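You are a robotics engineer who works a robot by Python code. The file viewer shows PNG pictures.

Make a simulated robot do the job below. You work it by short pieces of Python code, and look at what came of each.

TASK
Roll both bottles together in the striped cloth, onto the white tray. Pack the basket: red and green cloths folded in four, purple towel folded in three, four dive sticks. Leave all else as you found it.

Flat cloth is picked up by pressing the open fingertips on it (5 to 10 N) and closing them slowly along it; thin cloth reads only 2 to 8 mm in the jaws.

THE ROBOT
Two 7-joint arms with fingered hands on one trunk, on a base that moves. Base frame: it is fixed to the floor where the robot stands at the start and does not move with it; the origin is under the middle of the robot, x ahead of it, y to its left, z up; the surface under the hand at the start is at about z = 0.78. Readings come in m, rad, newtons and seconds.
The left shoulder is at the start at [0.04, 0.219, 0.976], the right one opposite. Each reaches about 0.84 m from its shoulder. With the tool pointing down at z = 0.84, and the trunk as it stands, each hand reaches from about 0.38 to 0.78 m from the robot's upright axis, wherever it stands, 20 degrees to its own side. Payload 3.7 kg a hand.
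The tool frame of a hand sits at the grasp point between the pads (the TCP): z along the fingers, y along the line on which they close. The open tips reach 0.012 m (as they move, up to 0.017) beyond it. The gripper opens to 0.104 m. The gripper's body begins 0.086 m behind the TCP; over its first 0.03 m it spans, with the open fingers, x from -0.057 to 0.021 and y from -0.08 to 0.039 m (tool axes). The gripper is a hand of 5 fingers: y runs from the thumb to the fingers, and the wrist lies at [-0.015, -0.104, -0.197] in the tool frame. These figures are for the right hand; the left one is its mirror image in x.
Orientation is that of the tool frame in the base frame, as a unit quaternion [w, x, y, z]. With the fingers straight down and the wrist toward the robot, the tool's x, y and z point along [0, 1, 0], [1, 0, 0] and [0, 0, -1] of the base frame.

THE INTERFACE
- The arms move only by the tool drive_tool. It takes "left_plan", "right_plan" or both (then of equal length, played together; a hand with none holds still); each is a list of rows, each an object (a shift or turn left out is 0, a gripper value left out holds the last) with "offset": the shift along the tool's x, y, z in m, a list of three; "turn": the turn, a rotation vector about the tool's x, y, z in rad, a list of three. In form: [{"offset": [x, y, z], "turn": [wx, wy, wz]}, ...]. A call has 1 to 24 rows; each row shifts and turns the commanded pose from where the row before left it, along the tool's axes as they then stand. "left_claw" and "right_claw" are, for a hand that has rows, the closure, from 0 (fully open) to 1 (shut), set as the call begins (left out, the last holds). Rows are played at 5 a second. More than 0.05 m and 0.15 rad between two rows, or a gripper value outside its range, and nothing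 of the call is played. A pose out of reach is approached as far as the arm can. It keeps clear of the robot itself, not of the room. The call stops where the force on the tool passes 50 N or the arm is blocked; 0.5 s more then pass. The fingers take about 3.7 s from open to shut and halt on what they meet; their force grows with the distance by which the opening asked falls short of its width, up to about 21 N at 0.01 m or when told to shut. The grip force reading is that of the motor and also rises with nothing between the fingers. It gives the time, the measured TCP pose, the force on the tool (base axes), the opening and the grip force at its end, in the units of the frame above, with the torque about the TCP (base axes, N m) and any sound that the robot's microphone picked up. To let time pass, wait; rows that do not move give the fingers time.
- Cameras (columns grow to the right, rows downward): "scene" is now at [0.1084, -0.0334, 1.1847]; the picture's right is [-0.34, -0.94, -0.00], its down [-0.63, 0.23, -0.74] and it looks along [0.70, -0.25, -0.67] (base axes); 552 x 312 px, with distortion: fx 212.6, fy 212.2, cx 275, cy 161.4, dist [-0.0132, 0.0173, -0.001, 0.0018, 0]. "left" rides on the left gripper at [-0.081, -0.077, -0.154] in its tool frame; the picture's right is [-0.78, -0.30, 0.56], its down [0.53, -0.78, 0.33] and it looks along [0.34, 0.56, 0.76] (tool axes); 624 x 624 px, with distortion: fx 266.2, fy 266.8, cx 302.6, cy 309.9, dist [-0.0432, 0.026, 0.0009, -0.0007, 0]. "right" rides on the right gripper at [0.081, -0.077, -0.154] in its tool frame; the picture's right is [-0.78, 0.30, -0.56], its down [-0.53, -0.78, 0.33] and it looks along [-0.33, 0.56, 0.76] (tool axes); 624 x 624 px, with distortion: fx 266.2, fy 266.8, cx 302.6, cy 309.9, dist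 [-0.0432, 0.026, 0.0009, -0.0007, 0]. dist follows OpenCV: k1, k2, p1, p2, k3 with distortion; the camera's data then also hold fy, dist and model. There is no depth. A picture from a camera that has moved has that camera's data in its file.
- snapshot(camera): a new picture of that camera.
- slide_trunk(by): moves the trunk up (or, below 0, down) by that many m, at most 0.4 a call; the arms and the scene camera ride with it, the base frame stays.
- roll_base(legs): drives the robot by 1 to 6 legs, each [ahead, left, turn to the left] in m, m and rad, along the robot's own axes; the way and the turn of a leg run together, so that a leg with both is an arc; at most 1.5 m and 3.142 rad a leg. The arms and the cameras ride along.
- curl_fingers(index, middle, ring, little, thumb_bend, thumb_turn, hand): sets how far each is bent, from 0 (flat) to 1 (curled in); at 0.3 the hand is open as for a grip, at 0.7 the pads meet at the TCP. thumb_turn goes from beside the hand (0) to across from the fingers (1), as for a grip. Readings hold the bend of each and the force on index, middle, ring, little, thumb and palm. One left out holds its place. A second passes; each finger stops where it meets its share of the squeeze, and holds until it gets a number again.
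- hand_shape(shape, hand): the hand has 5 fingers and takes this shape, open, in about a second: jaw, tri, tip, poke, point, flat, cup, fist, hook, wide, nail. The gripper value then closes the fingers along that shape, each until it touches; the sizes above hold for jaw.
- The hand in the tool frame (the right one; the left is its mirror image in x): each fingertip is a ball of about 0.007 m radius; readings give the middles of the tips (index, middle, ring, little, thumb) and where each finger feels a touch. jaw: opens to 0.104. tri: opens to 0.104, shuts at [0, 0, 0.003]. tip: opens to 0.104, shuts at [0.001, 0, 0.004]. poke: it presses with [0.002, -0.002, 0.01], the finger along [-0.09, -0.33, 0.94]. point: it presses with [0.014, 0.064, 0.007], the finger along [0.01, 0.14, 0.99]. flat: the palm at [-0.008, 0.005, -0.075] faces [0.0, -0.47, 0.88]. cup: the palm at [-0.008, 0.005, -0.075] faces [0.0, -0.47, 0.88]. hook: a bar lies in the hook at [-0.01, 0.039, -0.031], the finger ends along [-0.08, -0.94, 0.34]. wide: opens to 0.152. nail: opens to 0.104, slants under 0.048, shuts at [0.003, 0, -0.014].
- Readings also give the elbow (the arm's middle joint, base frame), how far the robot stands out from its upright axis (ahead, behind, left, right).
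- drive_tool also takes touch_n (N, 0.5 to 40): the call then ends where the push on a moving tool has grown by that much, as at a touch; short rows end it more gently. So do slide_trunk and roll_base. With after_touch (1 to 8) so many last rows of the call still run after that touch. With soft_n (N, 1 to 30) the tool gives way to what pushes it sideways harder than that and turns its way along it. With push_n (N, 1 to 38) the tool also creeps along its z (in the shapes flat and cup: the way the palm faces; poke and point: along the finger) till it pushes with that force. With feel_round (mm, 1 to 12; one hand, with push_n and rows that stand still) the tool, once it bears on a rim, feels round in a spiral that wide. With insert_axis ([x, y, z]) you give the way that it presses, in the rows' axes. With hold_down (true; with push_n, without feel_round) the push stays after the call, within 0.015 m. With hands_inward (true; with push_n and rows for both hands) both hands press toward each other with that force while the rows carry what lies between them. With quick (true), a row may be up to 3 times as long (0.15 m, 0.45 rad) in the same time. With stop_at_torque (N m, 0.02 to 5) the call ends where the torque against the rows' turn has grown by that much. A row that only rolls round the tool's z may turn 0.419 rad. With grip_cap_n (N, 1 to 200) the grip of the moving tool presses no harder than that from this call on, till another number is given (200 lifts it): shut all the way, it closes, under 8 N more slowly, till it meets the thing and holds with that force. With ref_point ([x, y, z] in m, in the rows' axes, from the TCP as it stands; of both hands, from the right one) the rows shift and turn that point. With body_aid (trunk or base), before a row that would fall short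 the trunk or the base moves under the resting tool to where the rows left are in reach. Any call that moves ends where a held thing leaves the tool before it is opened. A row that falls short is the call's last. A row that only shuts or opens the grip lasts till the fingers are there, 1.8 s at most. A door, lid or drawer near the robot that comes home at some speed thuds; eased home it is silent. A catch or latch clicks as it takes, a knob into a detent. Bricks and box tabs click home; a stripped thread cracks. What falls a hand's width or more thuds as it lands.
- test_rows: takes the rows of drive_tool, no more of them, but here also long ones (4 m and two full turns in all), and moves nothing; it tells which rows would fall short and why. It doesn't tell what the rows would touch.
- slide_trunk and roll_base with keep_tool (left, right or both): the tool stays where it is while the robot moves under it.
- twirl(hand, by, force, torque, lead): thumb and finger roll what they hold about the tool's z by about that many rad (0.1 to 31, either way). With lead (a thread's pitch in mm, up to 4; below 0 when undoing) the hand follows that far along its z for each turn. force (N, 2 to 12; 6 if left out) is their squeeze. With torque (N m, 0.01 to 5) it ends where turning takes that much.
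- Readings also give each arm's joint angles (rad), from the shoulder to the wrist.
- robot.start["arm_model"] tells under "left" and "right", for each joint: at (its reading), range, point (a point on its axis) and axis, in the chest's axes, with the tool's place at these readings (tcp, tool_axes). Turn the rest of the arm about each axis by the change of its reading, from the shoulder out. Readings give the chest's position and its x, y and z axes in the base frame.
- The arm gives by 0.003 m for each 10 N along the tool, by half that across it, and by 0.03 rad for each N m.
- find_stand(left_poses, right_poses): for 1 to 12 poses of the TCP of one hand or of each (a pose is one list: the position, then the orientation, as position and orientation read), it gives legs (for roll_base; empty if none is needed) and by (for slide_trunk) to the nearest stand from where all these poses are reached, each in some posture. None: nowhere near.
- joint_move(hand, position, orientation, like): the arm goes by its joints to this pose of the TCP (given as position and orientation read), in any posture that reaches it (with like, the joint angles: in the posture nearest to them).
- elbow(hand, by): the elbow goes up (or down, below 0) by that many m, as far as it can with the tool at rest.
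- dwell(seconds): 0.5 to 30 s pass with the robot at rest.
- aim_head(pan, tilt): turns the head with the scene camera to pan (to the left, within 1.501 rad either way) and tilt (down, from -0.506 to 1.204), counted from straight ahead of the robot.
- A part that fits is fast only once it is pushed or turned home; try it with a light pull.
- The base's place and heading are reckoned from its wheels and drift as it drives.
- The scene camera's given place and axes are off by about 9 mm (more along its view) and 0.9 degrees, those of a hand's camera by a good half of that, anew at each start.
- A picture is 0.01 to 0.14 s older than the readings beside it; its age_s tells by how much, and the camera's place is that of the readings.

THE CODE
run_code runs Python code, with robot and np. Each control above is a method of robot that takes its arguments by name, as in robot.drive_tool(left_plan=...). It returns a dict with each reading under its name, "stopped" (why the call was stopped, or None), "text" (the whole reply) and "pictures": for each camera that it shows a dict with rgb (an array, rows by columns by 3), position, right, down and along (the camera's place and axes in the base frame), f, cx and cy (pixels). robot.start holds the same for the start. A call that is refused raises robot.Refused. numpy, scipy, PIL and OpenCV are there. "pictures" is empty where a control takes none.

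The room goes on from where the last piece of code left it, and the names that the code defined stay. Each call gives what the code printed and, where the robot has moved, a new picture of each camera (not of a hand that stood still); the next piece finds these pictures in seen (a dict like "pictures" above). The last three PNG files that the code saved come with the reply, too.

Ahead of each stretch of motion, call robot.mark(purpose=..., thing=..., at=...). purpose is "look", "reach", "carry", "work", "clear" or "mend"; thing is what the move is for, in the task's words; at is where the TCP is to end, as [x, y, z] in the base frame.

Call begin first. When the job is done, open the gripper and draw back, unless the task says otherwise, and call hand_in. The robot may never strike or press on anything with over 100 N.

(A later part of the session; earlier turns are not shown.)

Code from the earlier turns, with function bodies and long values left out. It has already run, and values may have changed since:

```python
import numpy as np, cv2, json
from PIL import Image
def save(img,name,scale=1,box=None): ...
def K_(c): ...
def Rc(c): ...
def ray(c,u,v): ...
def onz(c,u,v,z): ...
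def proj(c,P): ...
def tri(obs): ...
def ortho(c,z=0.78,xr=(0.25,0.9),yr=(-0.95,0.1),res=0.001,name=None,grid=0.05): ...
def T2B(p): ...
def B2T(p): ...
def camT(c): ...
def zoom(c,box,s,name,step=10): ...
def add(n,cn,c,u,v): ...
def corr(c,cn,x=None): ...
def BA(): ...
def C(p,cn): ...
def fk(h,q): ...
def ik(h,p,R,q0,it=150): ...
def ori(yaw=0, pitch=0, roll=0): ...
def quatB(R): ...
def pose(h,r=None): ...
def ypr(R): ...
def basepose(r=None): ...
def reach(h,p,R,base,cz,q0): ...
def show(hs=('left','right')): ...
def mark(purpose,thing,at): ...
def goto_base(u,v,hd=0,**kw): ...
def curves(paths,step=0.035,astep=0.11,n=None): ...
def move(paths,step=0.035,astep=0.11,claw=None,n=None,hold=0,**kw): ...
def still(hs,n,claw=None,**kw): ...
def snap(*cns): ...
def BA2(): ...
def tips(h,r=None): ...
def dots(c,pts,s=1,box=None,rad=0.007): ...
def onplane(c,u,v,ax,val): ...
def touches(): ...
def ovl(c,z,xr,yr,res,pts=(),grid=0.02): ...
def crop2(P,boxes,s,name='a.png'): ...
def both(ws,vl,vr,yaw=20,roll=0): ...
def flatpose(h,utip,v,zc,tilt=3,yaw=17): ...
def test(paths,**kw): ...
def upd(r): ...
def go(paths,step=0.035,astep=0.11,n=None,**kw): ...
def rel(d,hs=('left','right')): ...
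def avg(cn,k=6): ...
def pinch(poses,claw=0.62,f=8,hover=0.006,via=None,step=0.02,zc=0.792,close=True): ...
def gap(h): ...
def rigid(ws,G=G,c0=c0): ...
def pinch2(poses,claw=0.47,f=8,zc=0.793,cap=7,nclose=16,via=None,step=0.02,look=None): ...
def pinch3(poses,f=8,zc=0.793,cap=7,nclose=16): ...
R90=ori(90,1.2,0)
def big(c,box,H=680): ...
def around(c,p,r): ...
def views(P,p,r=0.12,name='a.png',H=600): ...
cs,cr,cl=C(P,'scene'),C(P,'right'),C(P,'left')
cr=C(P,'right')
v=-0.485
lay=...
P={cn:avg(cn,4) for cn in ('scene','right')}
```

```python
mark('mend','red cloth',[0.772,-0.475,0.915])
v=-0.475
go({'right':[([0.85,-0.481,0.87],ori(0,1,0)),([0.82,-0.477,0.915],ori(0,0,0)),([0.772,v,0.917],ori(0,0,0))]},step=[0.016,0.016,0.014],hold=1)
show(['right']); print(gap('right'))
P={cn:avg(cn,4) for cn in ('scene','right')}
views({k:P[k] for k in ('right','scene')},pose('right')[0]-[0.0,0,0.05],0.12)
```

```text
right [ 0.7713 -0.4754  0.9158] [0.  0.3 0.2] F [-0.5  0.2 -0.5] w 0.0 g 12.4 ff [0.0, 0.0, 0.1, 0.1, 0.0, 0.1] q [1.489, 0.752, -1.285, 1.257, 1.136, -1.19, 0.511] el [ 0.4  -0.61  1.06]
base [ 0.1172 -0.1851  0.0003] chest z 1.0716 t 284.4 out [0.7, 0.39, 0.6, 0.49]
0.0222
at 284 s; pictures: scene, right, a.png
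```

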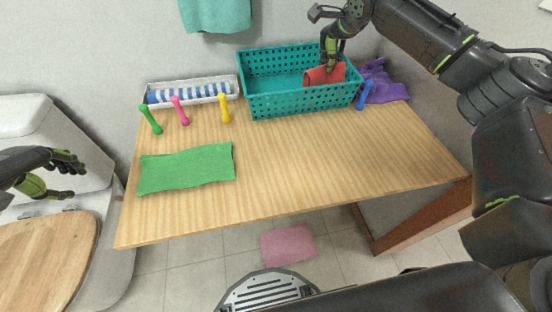

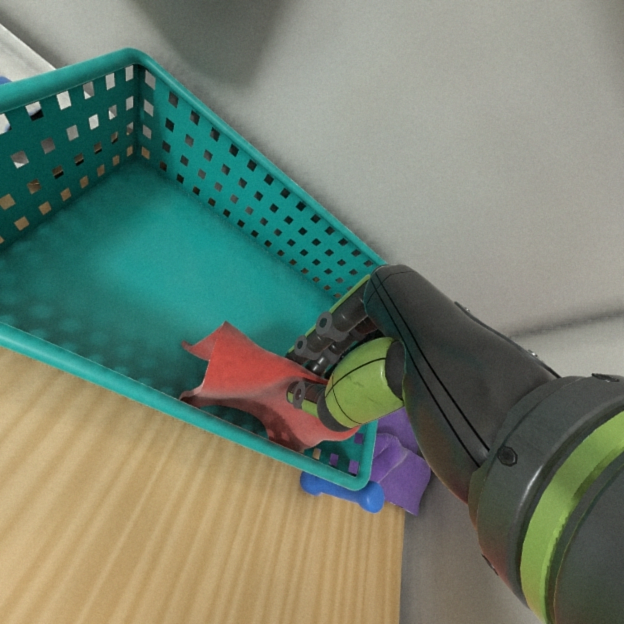

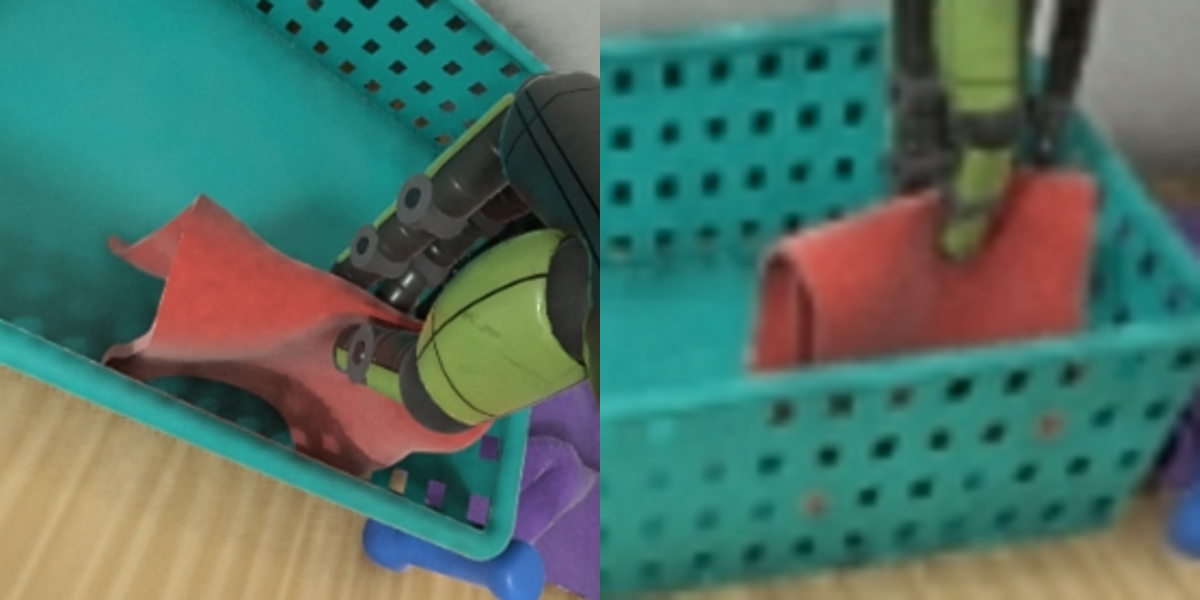

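```python
cr=C(P,'right')
for z in (0.785,0.795,0.805): print(onz(cr,183,342,z))
for u,pit in [(0.79,-20),(0.785,-20),(0.78,-22),(0.80,-16)]:
    print(u,pit,test({'right':[([u,v,0.905],ori(0,pit,0))]}))
mark('work','red cloth, second fold',[0.863,-0.475,0.816])
go({'right':[([0.786,v,0.907],ori(0,-20,0))]},step=0.01,astep=0.08,hold=1)
show(['right']); print(gap('right'))
P={cn:avg(cn,4) for cn in ('scene','right')}
views({k:P[k] for k in ('right','scene')},pose('right')[0]-[0.0,0,0.05],0.12)
```

```text
[ 0.7821 -0.4046  0.785 ]
[ 0.7789 -0.4043  0.795 ]
[ 0.7758 -0.4039  0.805 ]
0.79 -20 True
0.785 -20 True
0.78 -22 True
0.8 -16 True
right [ 0.7865 -0.4749  0.9079] [ -0.  -19.6   0.1] F [ 0.1 -0.4 -0.4] w 0.0 g 12.1 ff [0.1, 0.0, 0.0, 0.0, 0.1, 0.1] q [1.611, 0.332, -1.283, 0.41, 1.292, -1.421, 0.066] el [ 0.46 -0.49  1.09]
base [ 0.1172 -0.1851  0.0003] chest z 1.0716 t 287.0 out [0.74, 0.39, 0.6, 0.37]
0.0212
at 287 s; pictures: scene, right, a.png
```

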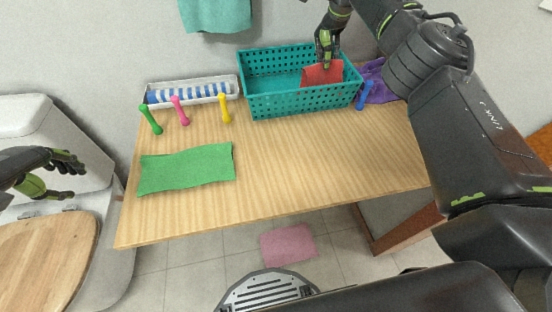

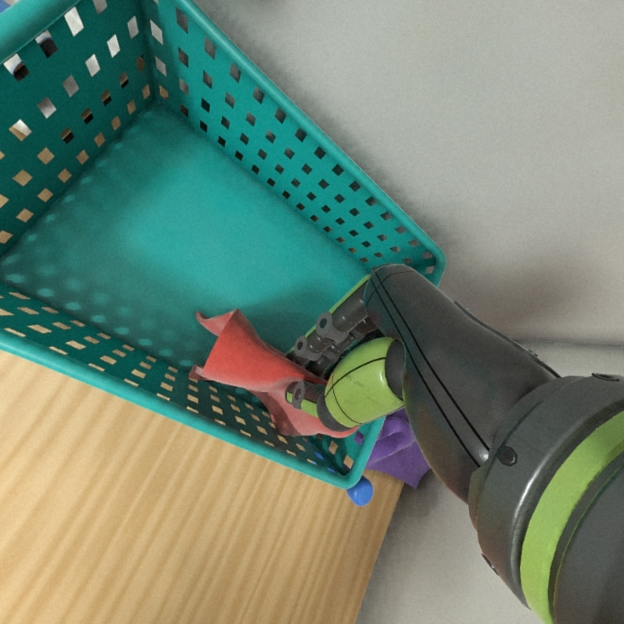

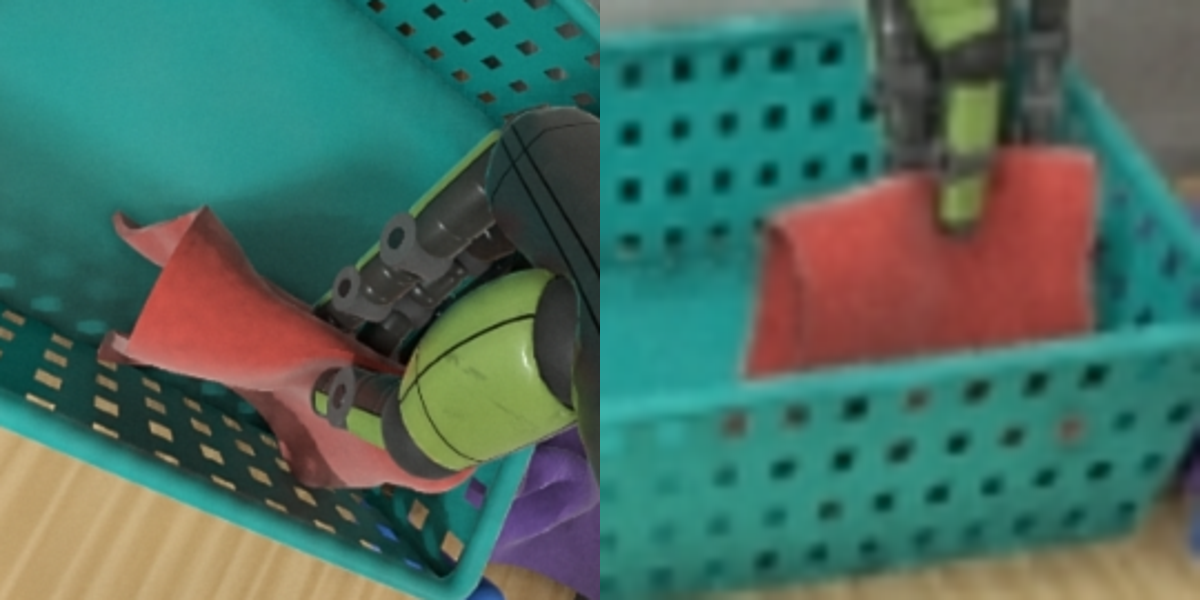

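```python
cr=C(P,'right'); print(onz(cr,197,313,0.784))
go({'right':[([0.782,v,0.933],ori(0,-23,0))]},step=0.012,hold=1)
show(['right']); print(gap('right'))
P={cn:avg(cn,4) for cn in ('scene','right')}
views({k:P[k] for k in ('right','scene')},pose('right')[0]-[0.0,0,0.05],0.12)
zoom(P['right'],(150,280,330,440),5,'b.png')
```

```text
[ 0.7839 -0.3999  0.784 ]
TEST: right hand would fall short: row 2, 3 (row 2: the arm is stretched; short by 0.003 m and 0.017 rad; no clear posture reaches the last pose from here; it does with the base 0.1 m ahead and 0.0 to the left; it does with the tool turned by [-0.052, -0.262, 0.0] rad about the base axes; with body_aid the robot looks for a place from which the rows are in reach)
Traceback (most recent call last):
  File "code95", line 3, in <module>
    go({'right':[([0.782,v,0.933],ori(0,-23,0))]},step=0.012,hold=1)
    ~~^^^^^^^^^^^^^^^^^^^^^^^^^^^^^^^^^^^^^^^^^^^^^^^^^^^^^^^^^^^^^^
  File "code40", line 15, in go
    if not test(paths,step=step,astep=astep,n=n): raise RuntimeError('test failed, nothing moved')
                                                  ^^^^^^^^^^^^^^^^^^^^^^^^^^^^^^^^^^^^^^^^^^^^^^^^
RuntimeError: test failed, nothing moved
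at 287 s; pictures: scene
```

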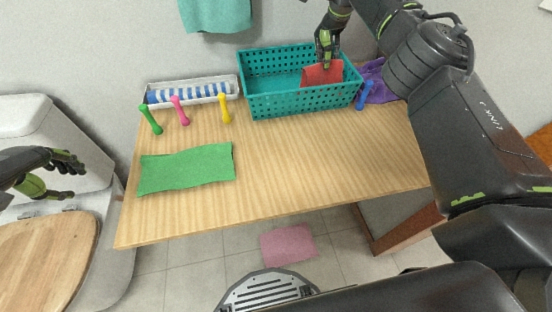

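```python
go({'right':[([0.782,v,0.93],ori(0,-20,0))]},step=0.012,hold=1)
show(['right']); print(gap('right'))
P={cn:avg(cn,4) for cn in ('scene','right')}
views({k:P[k] for k in ('right','scene')},pose('right')[0]-[0.0,0,0.05],0.12)
zoom(P['right'],(150,280,330,440),5,'b.png')
```

```text
right [ 0.782  -0.475   0.9295] [ -0.2 -20.2  -0.4] F [-0.3  0.  -0.5] w 0.0 g 11.8 ff [0.0, 0.0, 0.0, 0.1, 0.1, 0.0] q [1.648, 0.326, -1.279, 0.403, 1.283, -1.468, 0.061] el [ 0.46 -0.49  1.1 ]
base [ 0.1172 -0.1851  0.0003] chest z 1.0716 t 287.8 out [0.74, 0.39, 0.6, 0.37]
0.0212
at 288 s; pictures: scene, right, a.png, b.png
```

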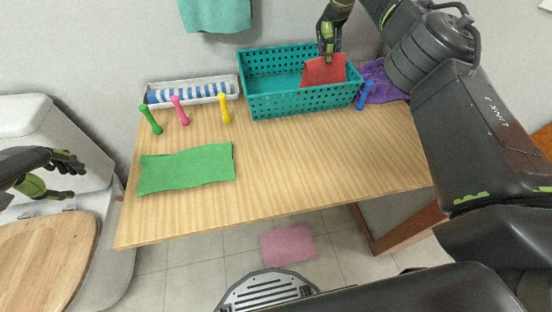

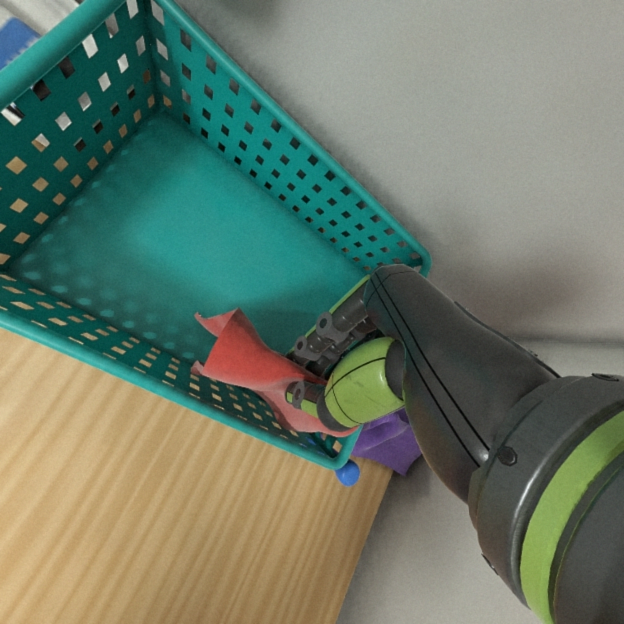

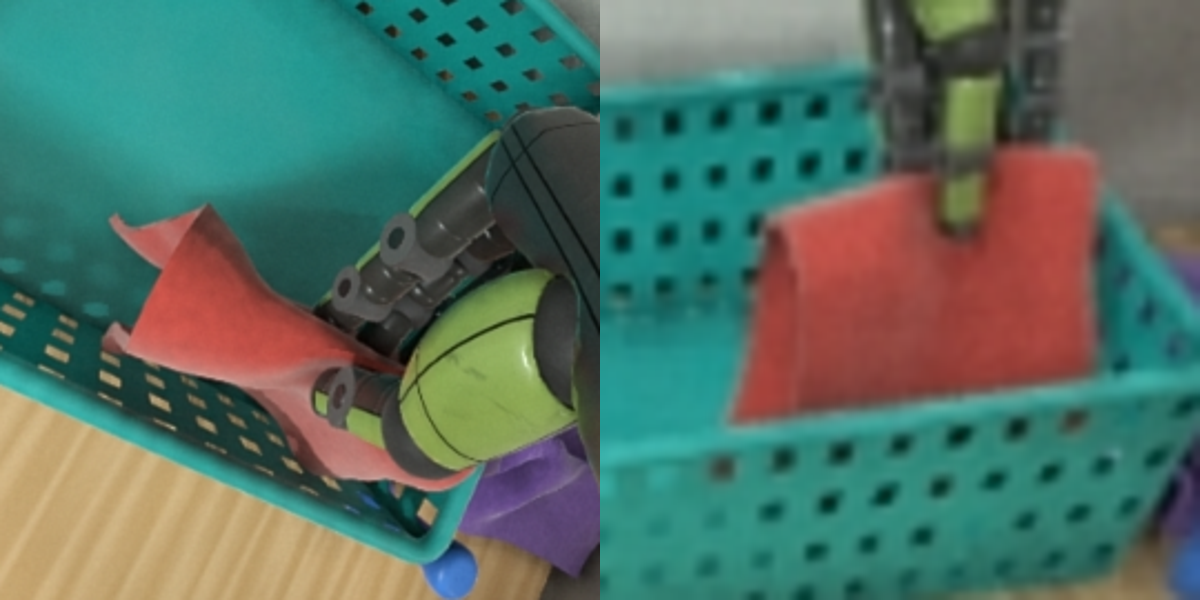

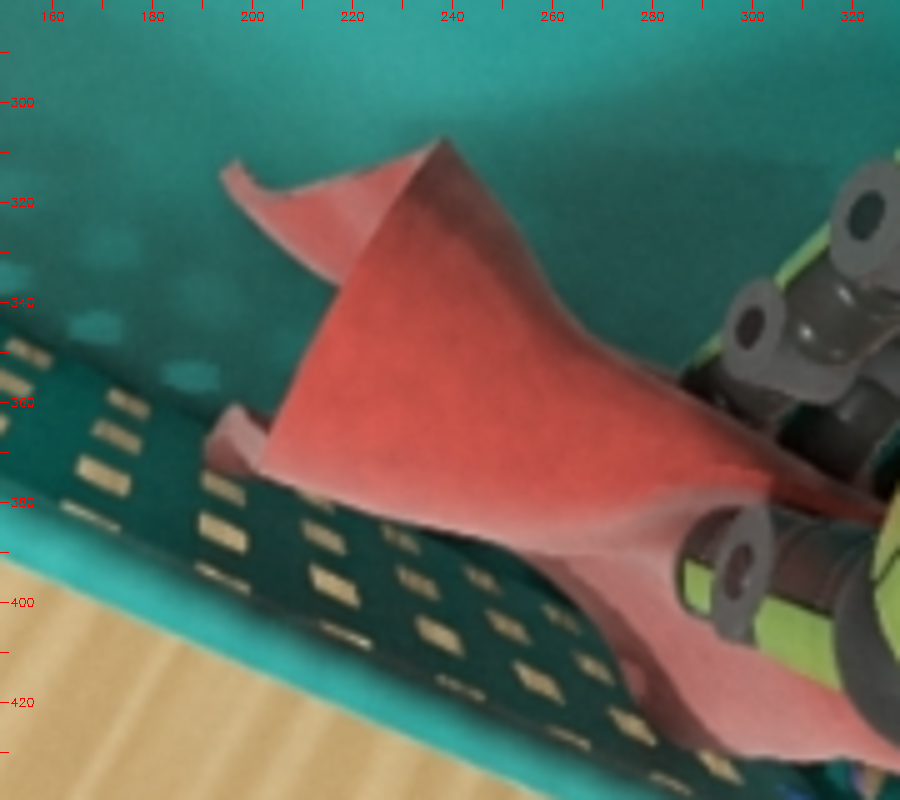

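```python
mark('mend','red cloth',[0.775,-0.475,0.893])
W=[(0.775,0.985,-13),(0.745,1.028,-9),(0.69,1.025,-9),(0.672,0.985,-15),(0.70,0.945,-20),(0.745,0.914,-20),(0.775,0.892,-19)]
go({'right':[([u,v,z],ori(0,p,0)) for u,z,p in W]},step=[0.028,0.028,0.028,0.025,0.02,0.016,0.014])
show(['right']); print(gap('right'))
P={cn:avg(cn,4) for cn in ('scene','right')}
views({k:P[k] for k in ('right','scene')},pose('right')[0]-[0.04,0,0.02],0.12)
```

```text
right [ 0.7743 -0.4746  0.892 ] [ -0.1 -19.2   0.1] F [-0.   0.1  0.1] w 0.0 g 11.9 ff [0.1, 0.1, 0.0, 0.0, 0.0, 0.1] q [1.566, 0.449, -1.316, 0.649, 1.309, -1.414, 0.188] el [ 0.45 -0.53  1.07]
base [ 0.1172 -0.1851  0.0003] chest z 1.071 t 291.8 out [0.73, 0.39, 0.6, 0.4]
0.0211
at 292 s; pictures: scene, right, a.png
```

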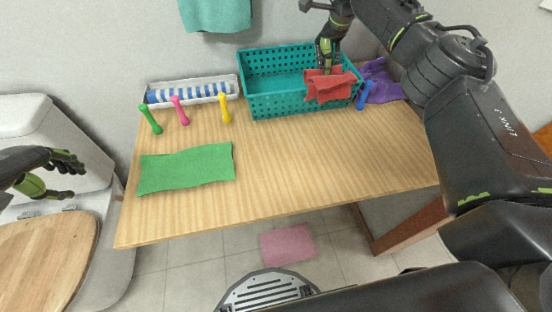

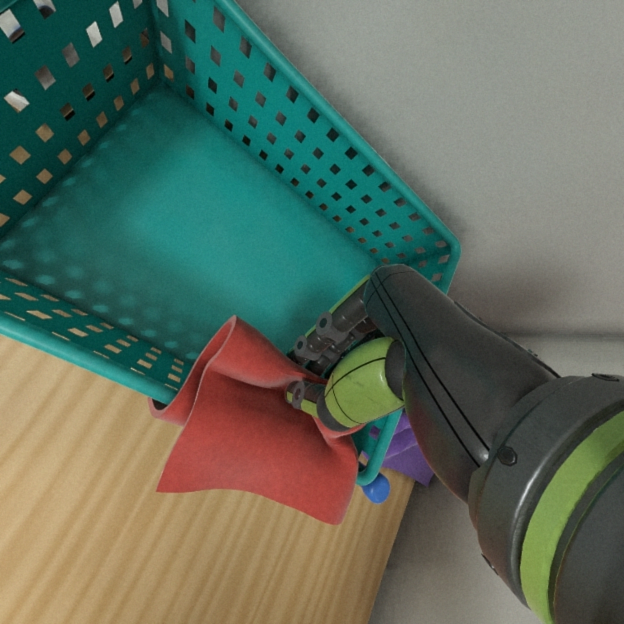

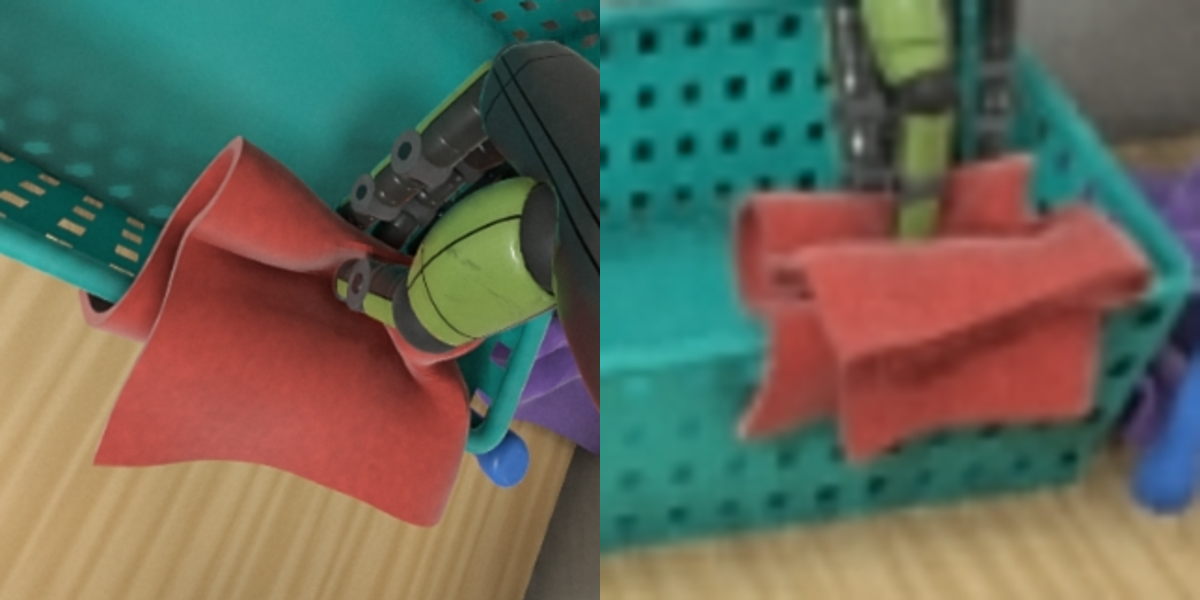

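```python
mark('work','red cloth, second fold',[0.863,v,0.815])
W=[(0.797,0.862,-16),(0.825,0.835,-8),(0.863,0.815,3)]
go({'right':[([u,v,z],ori(0,p,0)) for u,z,p in W]},step=0.012,astep=0.06)
show(['right']); print(gap('right'))
P={cn:avg(cn,4) for cn in ('scene','right')}
views({k:P[k] for k in ('right','scene')},pose('right')[0]-[0.04,0,0.02],0.14)
ortho(C(P,'right'),z=0.787,xr=(0.70,0.98),yr=(-0.6,-0.22),res=0.0005,grid=0.02,name='b.png')
```

```text
right [ 0.8635 -0.4752  0.8149] [-0.1  2.9  0.1] F [-0.6 -0.1  0.3] w 0.0 g 11.8 ff [0.0, 0.1, 0.1, 0.0, 0.1, 0.0] q [1.391, 0.374, -1.265, 0.497, 1.196, -0.843, 0.14] el [ 0.46 -0.5   1.02]
base [ 0.1172 -0.1851  0.0003] chest z 1.071 t 294.4 out [0.79, 0.39, 0.6, 0.38]
0.0207
at 294 s; pictures: scene, right, a.png, b.png
```

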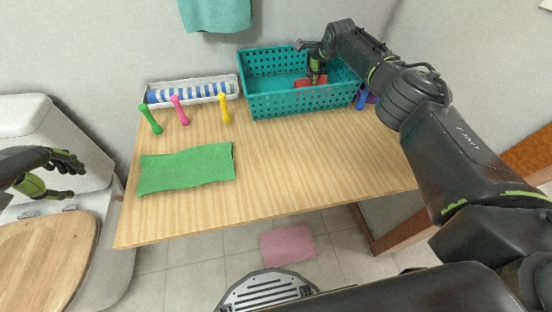

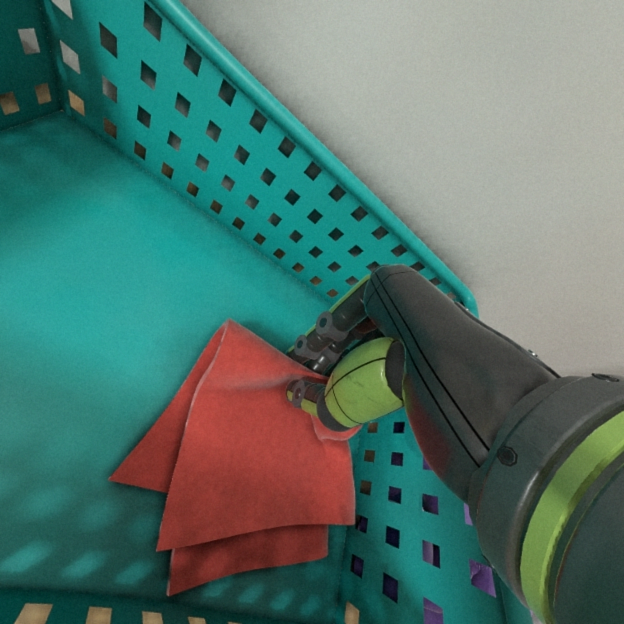

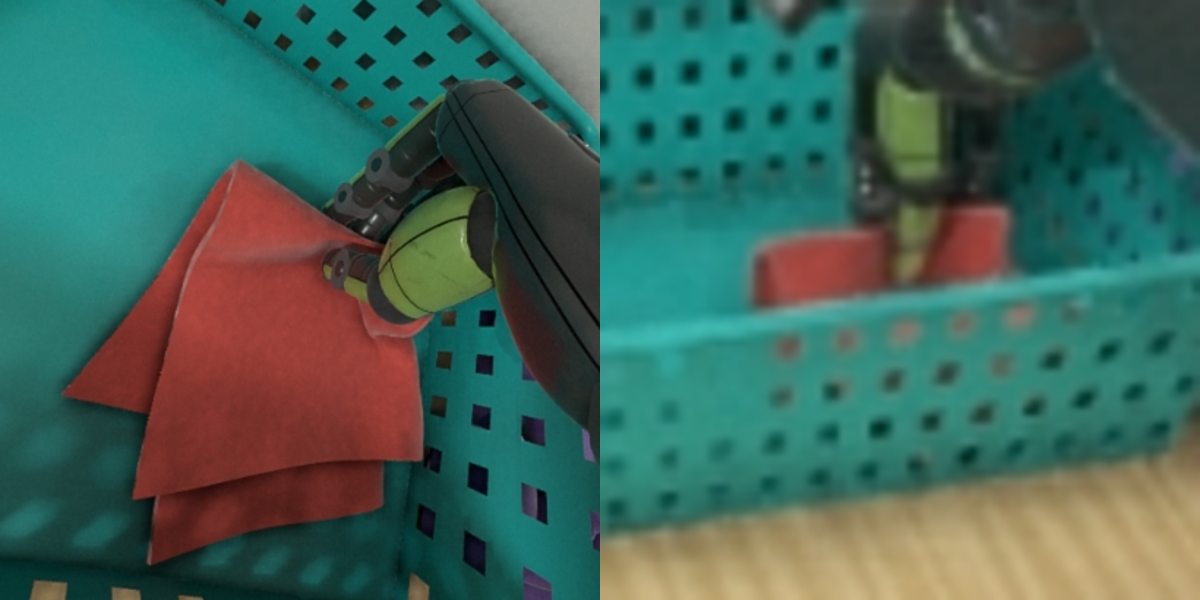

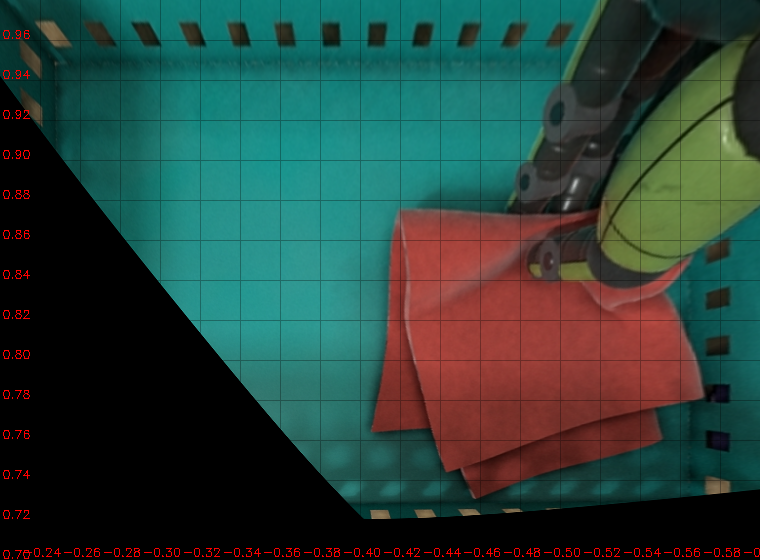

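```python
mark('clear','red cloth',[0.84,v,0.93])
still(['right'],5,claw=0.6,grip_cap_n=200)
go({'right':[([0.863,v,0.84],ori(0,3,0)),([0.85,v+0.005,0.90],ori(0,3,0))]},step=[0.01,0.02])
show(['right'])
P={cn:avg(cn,4) for cn in ('scene','right')}
views({k:P[k] for k in ('right','scene')},np.array([0.81,-0.48,0.80]),0.14)
ortho(C(P,'right'),z=0.79,xr=(0.70,0.98),yr=(-0.6,-0.22),res=0.0005,grid=0.02,name='b.png')
```

```text
right [ 0.8497 -0.4701  0.9   ] [0. 3. 0.] F [-0.1  0.2 -0.5] w 0.0429 g 0.1 ff [0.1, 0.0, 0.1, 0.1, 0.0, 0.0] q [1.529, 0.487, -1.34, 0.74, 1.211, -1.005, 0.283] el [ 0.45 -0.54  1.06]
base [ 0.1172 -0.1851  0.0003] chest z 1.0707 t 298.2 out [0.8, 0.4, 0.6, 0.41]
at 298 s; pictures: scene, right, a.png, b.png
```

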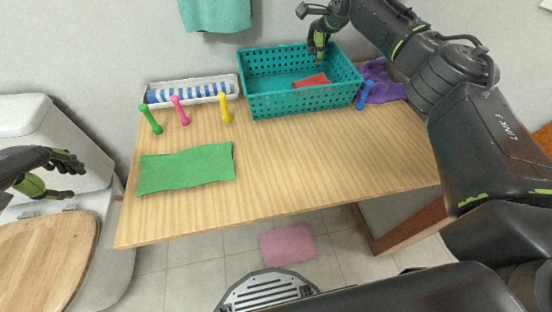

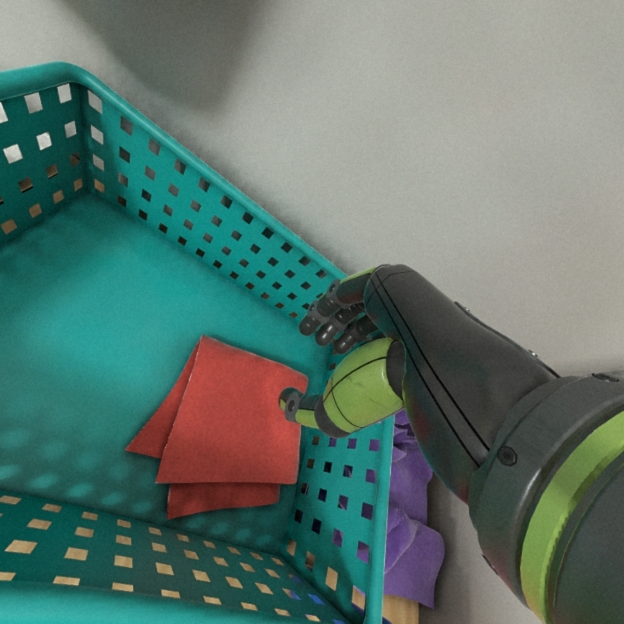

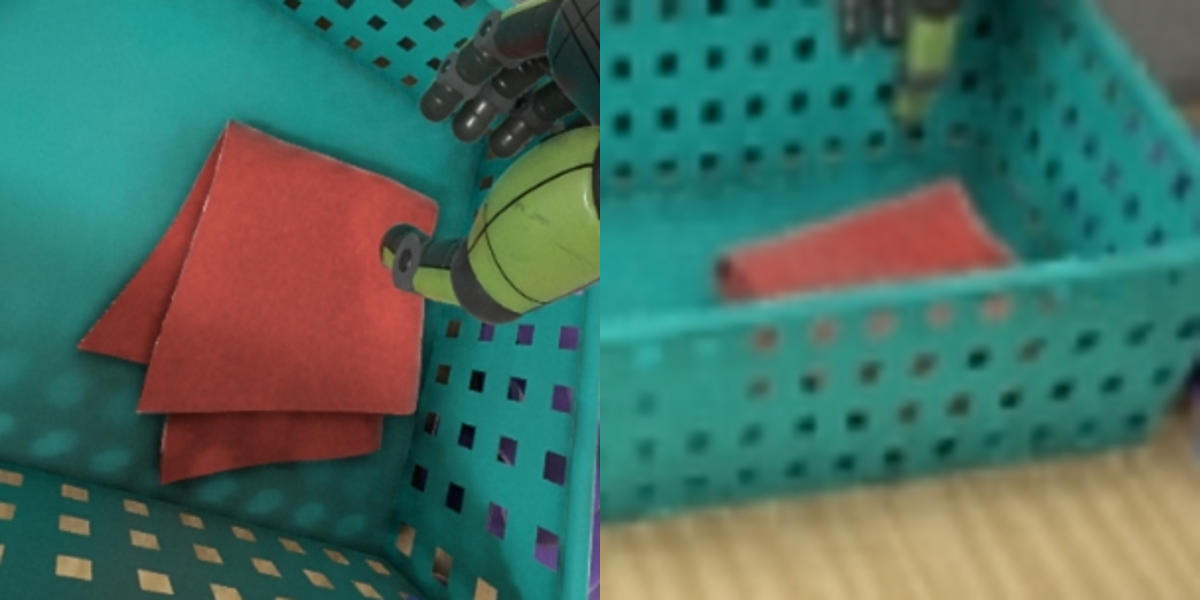

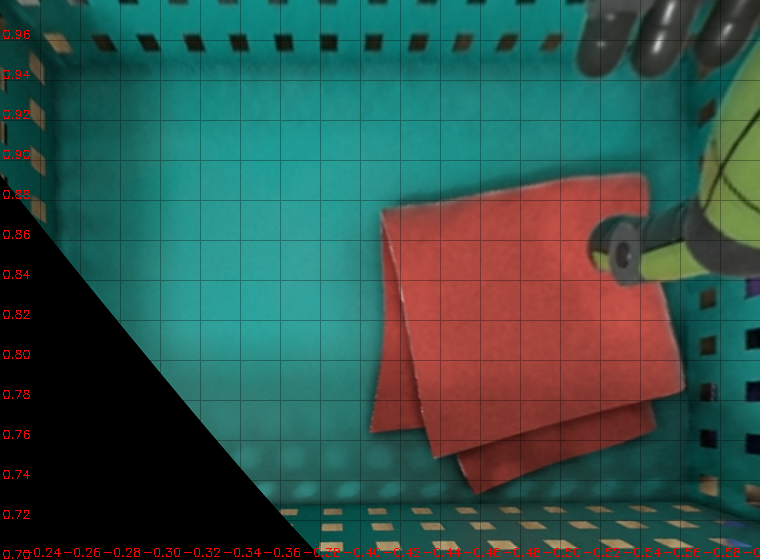

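```python
mark('reach','green cloth',[0.566,-0.054,0.798])
pa={'right':[([0.80,-0.45,0.935],ori(4,2,0)),([0.66,-0.35,0.93],ori(30,1,0)),([0.585,-0.17,0.88],ori(68,1.2,0)),([0.567,-0.062,0.835],ori(89,1.2,0)),([0.566,-0.054,0.815],R90)]}
go(pa,step=[0.035,0.042,0.042,0.035,0.014],astep=0.13,claw=0.44)
show()
P={cn:avg(cn,3) for cn in ('scene','right','left')}
Image.fromarray(np.hstack([ovl(C(P,h),0.784,(0.46,0.70),(-0.22,0.12),0.0006,tips('right')) for h in ('right','scene','left')])).save('b.png')
```

```text
left [0.5089 0.1498 0.8842] [-10.2  10.1  -0.1] F [ 0.2  0.1 -0.4] w 0.0339 g 0.0 ff [0.0, 0.1, 0.0, 0.1, 0.0, 0.0] q [1.061, 1.726, -1.147, 2.368, 1.054, -0.764, 0.728] el [0.13 0.35 1.09]
right [ 0.5647 -0.0532  0.8147] [90.2  1.2  0.2] F [ 0.1 -0.1  0.4] w 0.0568 g 0.0 ff [0.1, 0.0, 0.0, 0.0, 0.0, 0.0] q [1.321, 0.152, -1.422, 1.408, 1.56, -1.011, -0.407] el [ 0.46 -0.43  1.  ]
base [ 0.1172 -0.1851  0.0003] chest z 1.0714 t 302.0 out [0.52, 0.39, 0.61, 0.31]
at 302 s; pictures: scene, right, b.png
```

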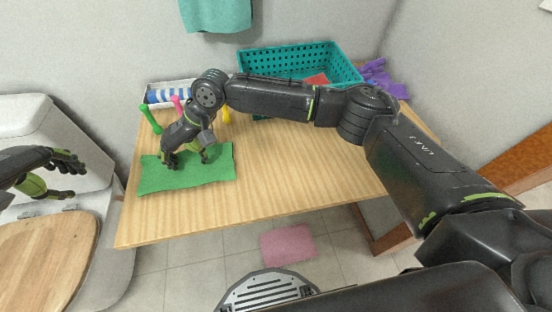

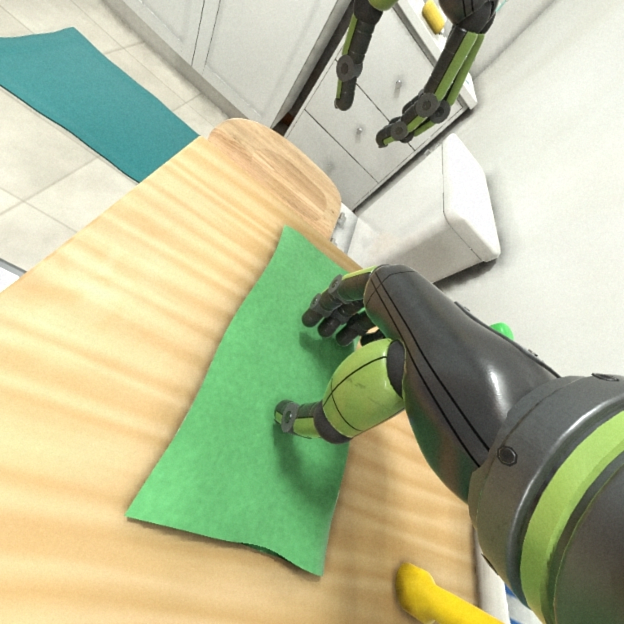

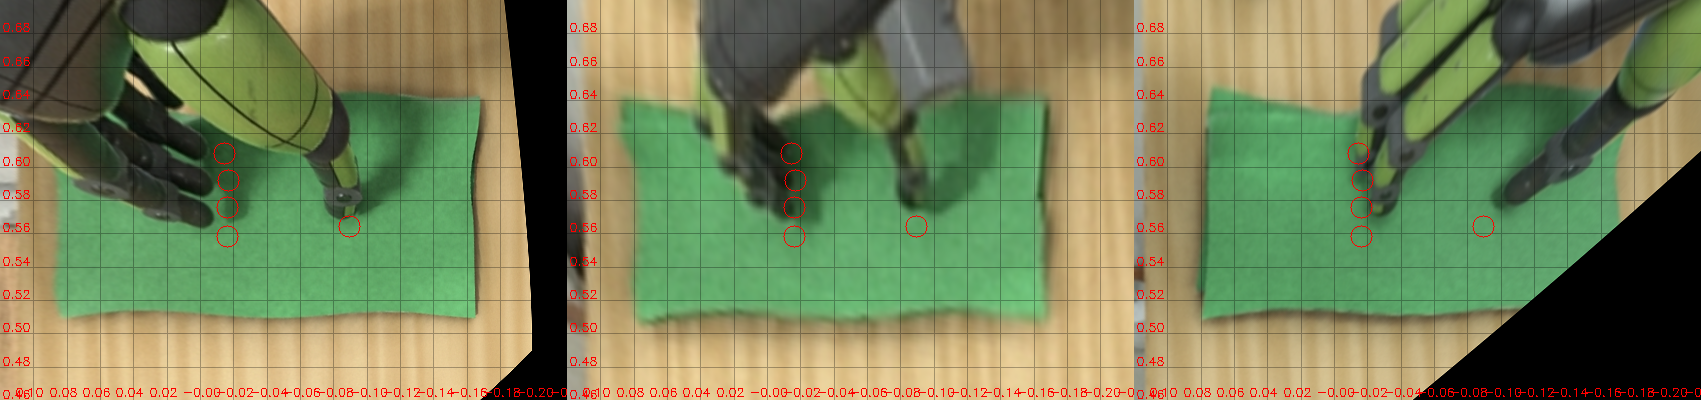

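```python
mark('work','green cloth, second fold',[0.567,-0.053,0.798])
pinch3({'right':(0.567,-0.053,R90)},zc=0.798,f=8,nclose=17)
Pa={cn:avg(cn,2) for cn in ('scene','right')}
Image.fromarray(np.hstack([ovl(C(Pa,h),0.784,(0.46,0.70),(-0.22,0.12),0.0006,tips('right')) for h in ('right','scene')])).save('b.png')
if gap('right')>0.016:
    mark('carry','green cloth',[0.863,-0.33,0.815])
    go({'right':[[0.567,-0.053,0.83],[0.567,-0.055,0.89],([0.575,-0.075,0.945],ori(82,1,0))]},step=[0.01,0.015,0.02],grip_cap_n=12)
show(['right']); print(gap('right'))
P={cn:avg(cn,4) for cn in ('scene','right','left')}
views(P,pose('right')[0]-[0,0,0.05],0.11,H=520)
```

```text
right pressed [ 0.5668 -0.0512  0.7973] [ 0.1 -0.6  8.7] 0.0565
right closed [ 0.5671 -0.0509  0.7969] [-0.4  0.6  7.9] w 0.0154 g 6.6 gap 0.0258
right [ 0.5752 -0.0758  0.9408] [81.7  0.8 -0.1] F [-0.2 -0.1 -0.3] w 0.0059 g 12.1 ff [0.0, 0.0, 0.0, 0.0, 0.0, 0.0] q [1.539, 0.209, -1.309, 1.492, 1.62, -1.168, -0.164] el [ 0.47 -0.45  1.06]
base [ 0.1172 -0.1851  0.0003] chest z 1.0696 t 311.1 out [0.53, 0.4, 0.61, 0.33]
0.0221
at 311 s; pictures: scene, right, b.png, a.png
```

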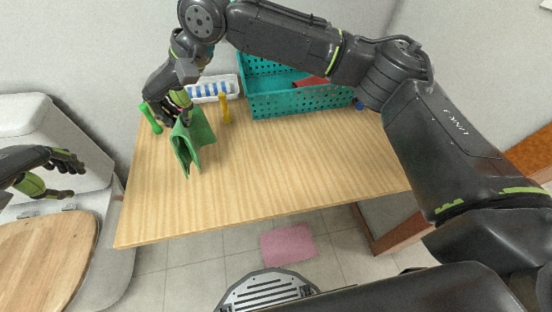

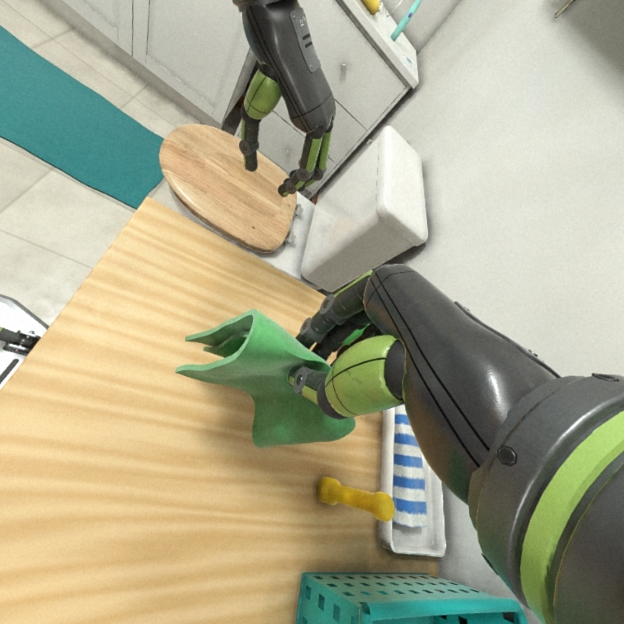

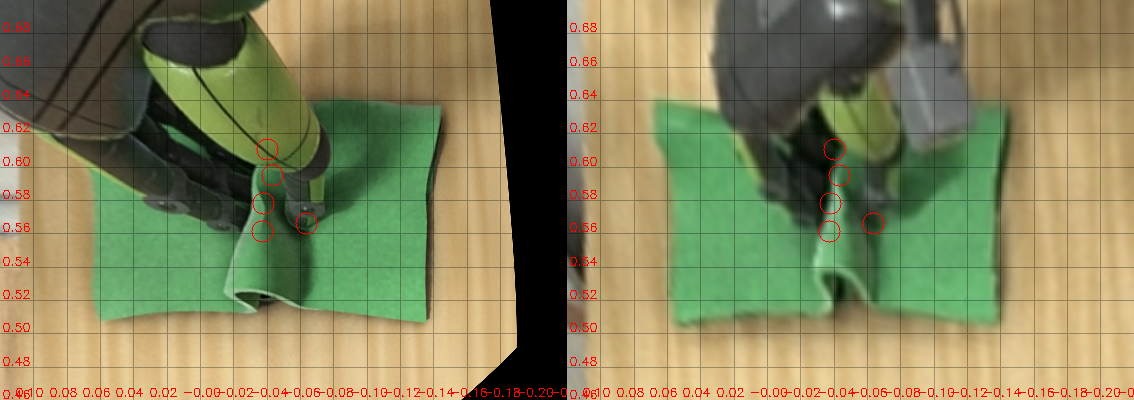

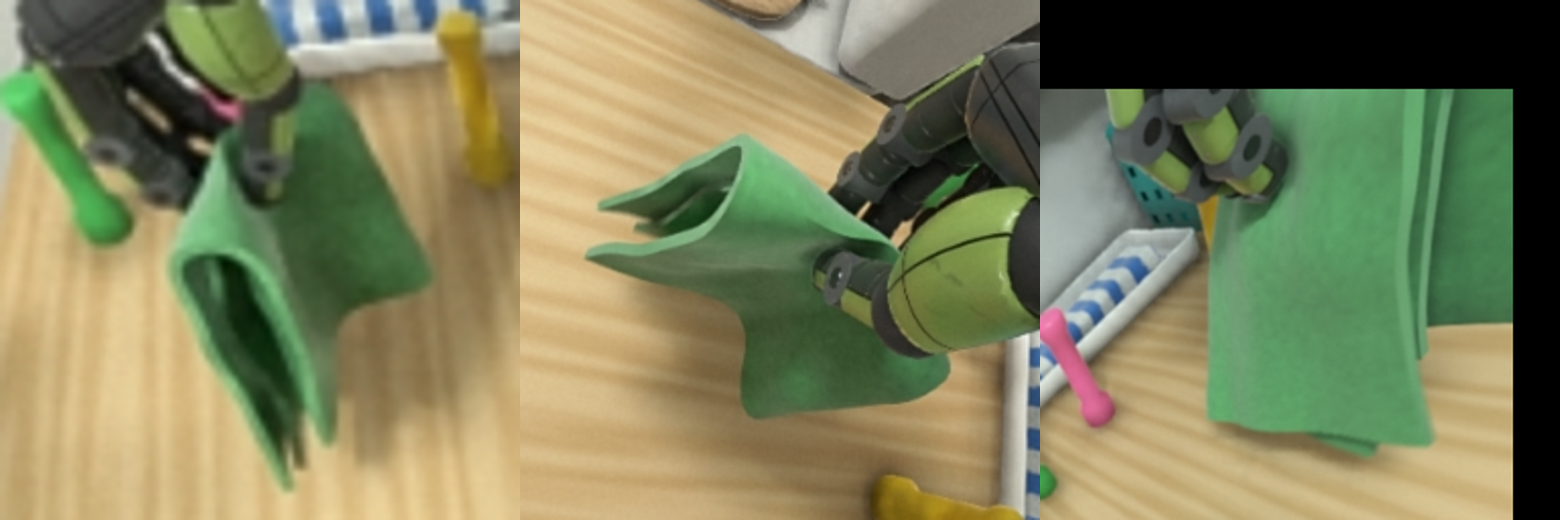

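```python
v=-0.328
pre=[([0.59,-0.17,0.962],ori(50,-2,0)),([0.625,-0.295,0.968],ori(12,-8,0))]
W=[(0.665,0.962,-14),(0.70,0.945,-20),(0.745,0.914,-20),(0.775,0.892,-19)]
go({'right':pre+[([u,v,z],ori(0,p,0)) for u,z,p in W]},step=[0.03,0.032,0.028,0.02,0.016,0.014],astep=0.12)
P1=snap('scene','right')
views(P1,pose('right')[0]-[0.04,0,0.02],0.12,name='c.png')
mark('work','green cloth, second fold',[0.863,v,0.815])
W=[(0.797,0.862,-16),(0.825,0.835,-8),(0.865,0.816,3)]
go({'right':[([u,v,z],ori(0,p,0)) for u,z,p in W]},step=0.012,astep=0.06)
show(['right']); print(gap('right'))
P={cn:avg(cn,4) for cn in ('scene','right')}
views({k:P[k] for k in ('right','scene')},pose('right')[0]-[0.04,0,0.02],0.14)
ortho(C(P,'right'),z=0.79,xr=(0.70,0.98),yr=(-0.6,-0.22),res=0.0005,grid=0.02,name='b.png')
```

```text
right [ 0.865  -0.3284  0.8163] [0.  2.9 0.1] F [-0.7 -0.  -0.1] w 0.004 g 12.1 ff [0.0, 0.0, 0.1, 0.0, 0.0, 0.0] q [1.461, 0.161, -1.548, 0.543, 1.185, -0.843, 0.522] el [ 0.47 -0.44  1.04]
base [ 0.1172 -0.1851  0.0003] chest z 1.0702 t 321.9 out [0.8, 0.4, 0.6, 0.31]
0.0192
at 322 s; pictures: scene, right, c.png, a.png, b.png
```

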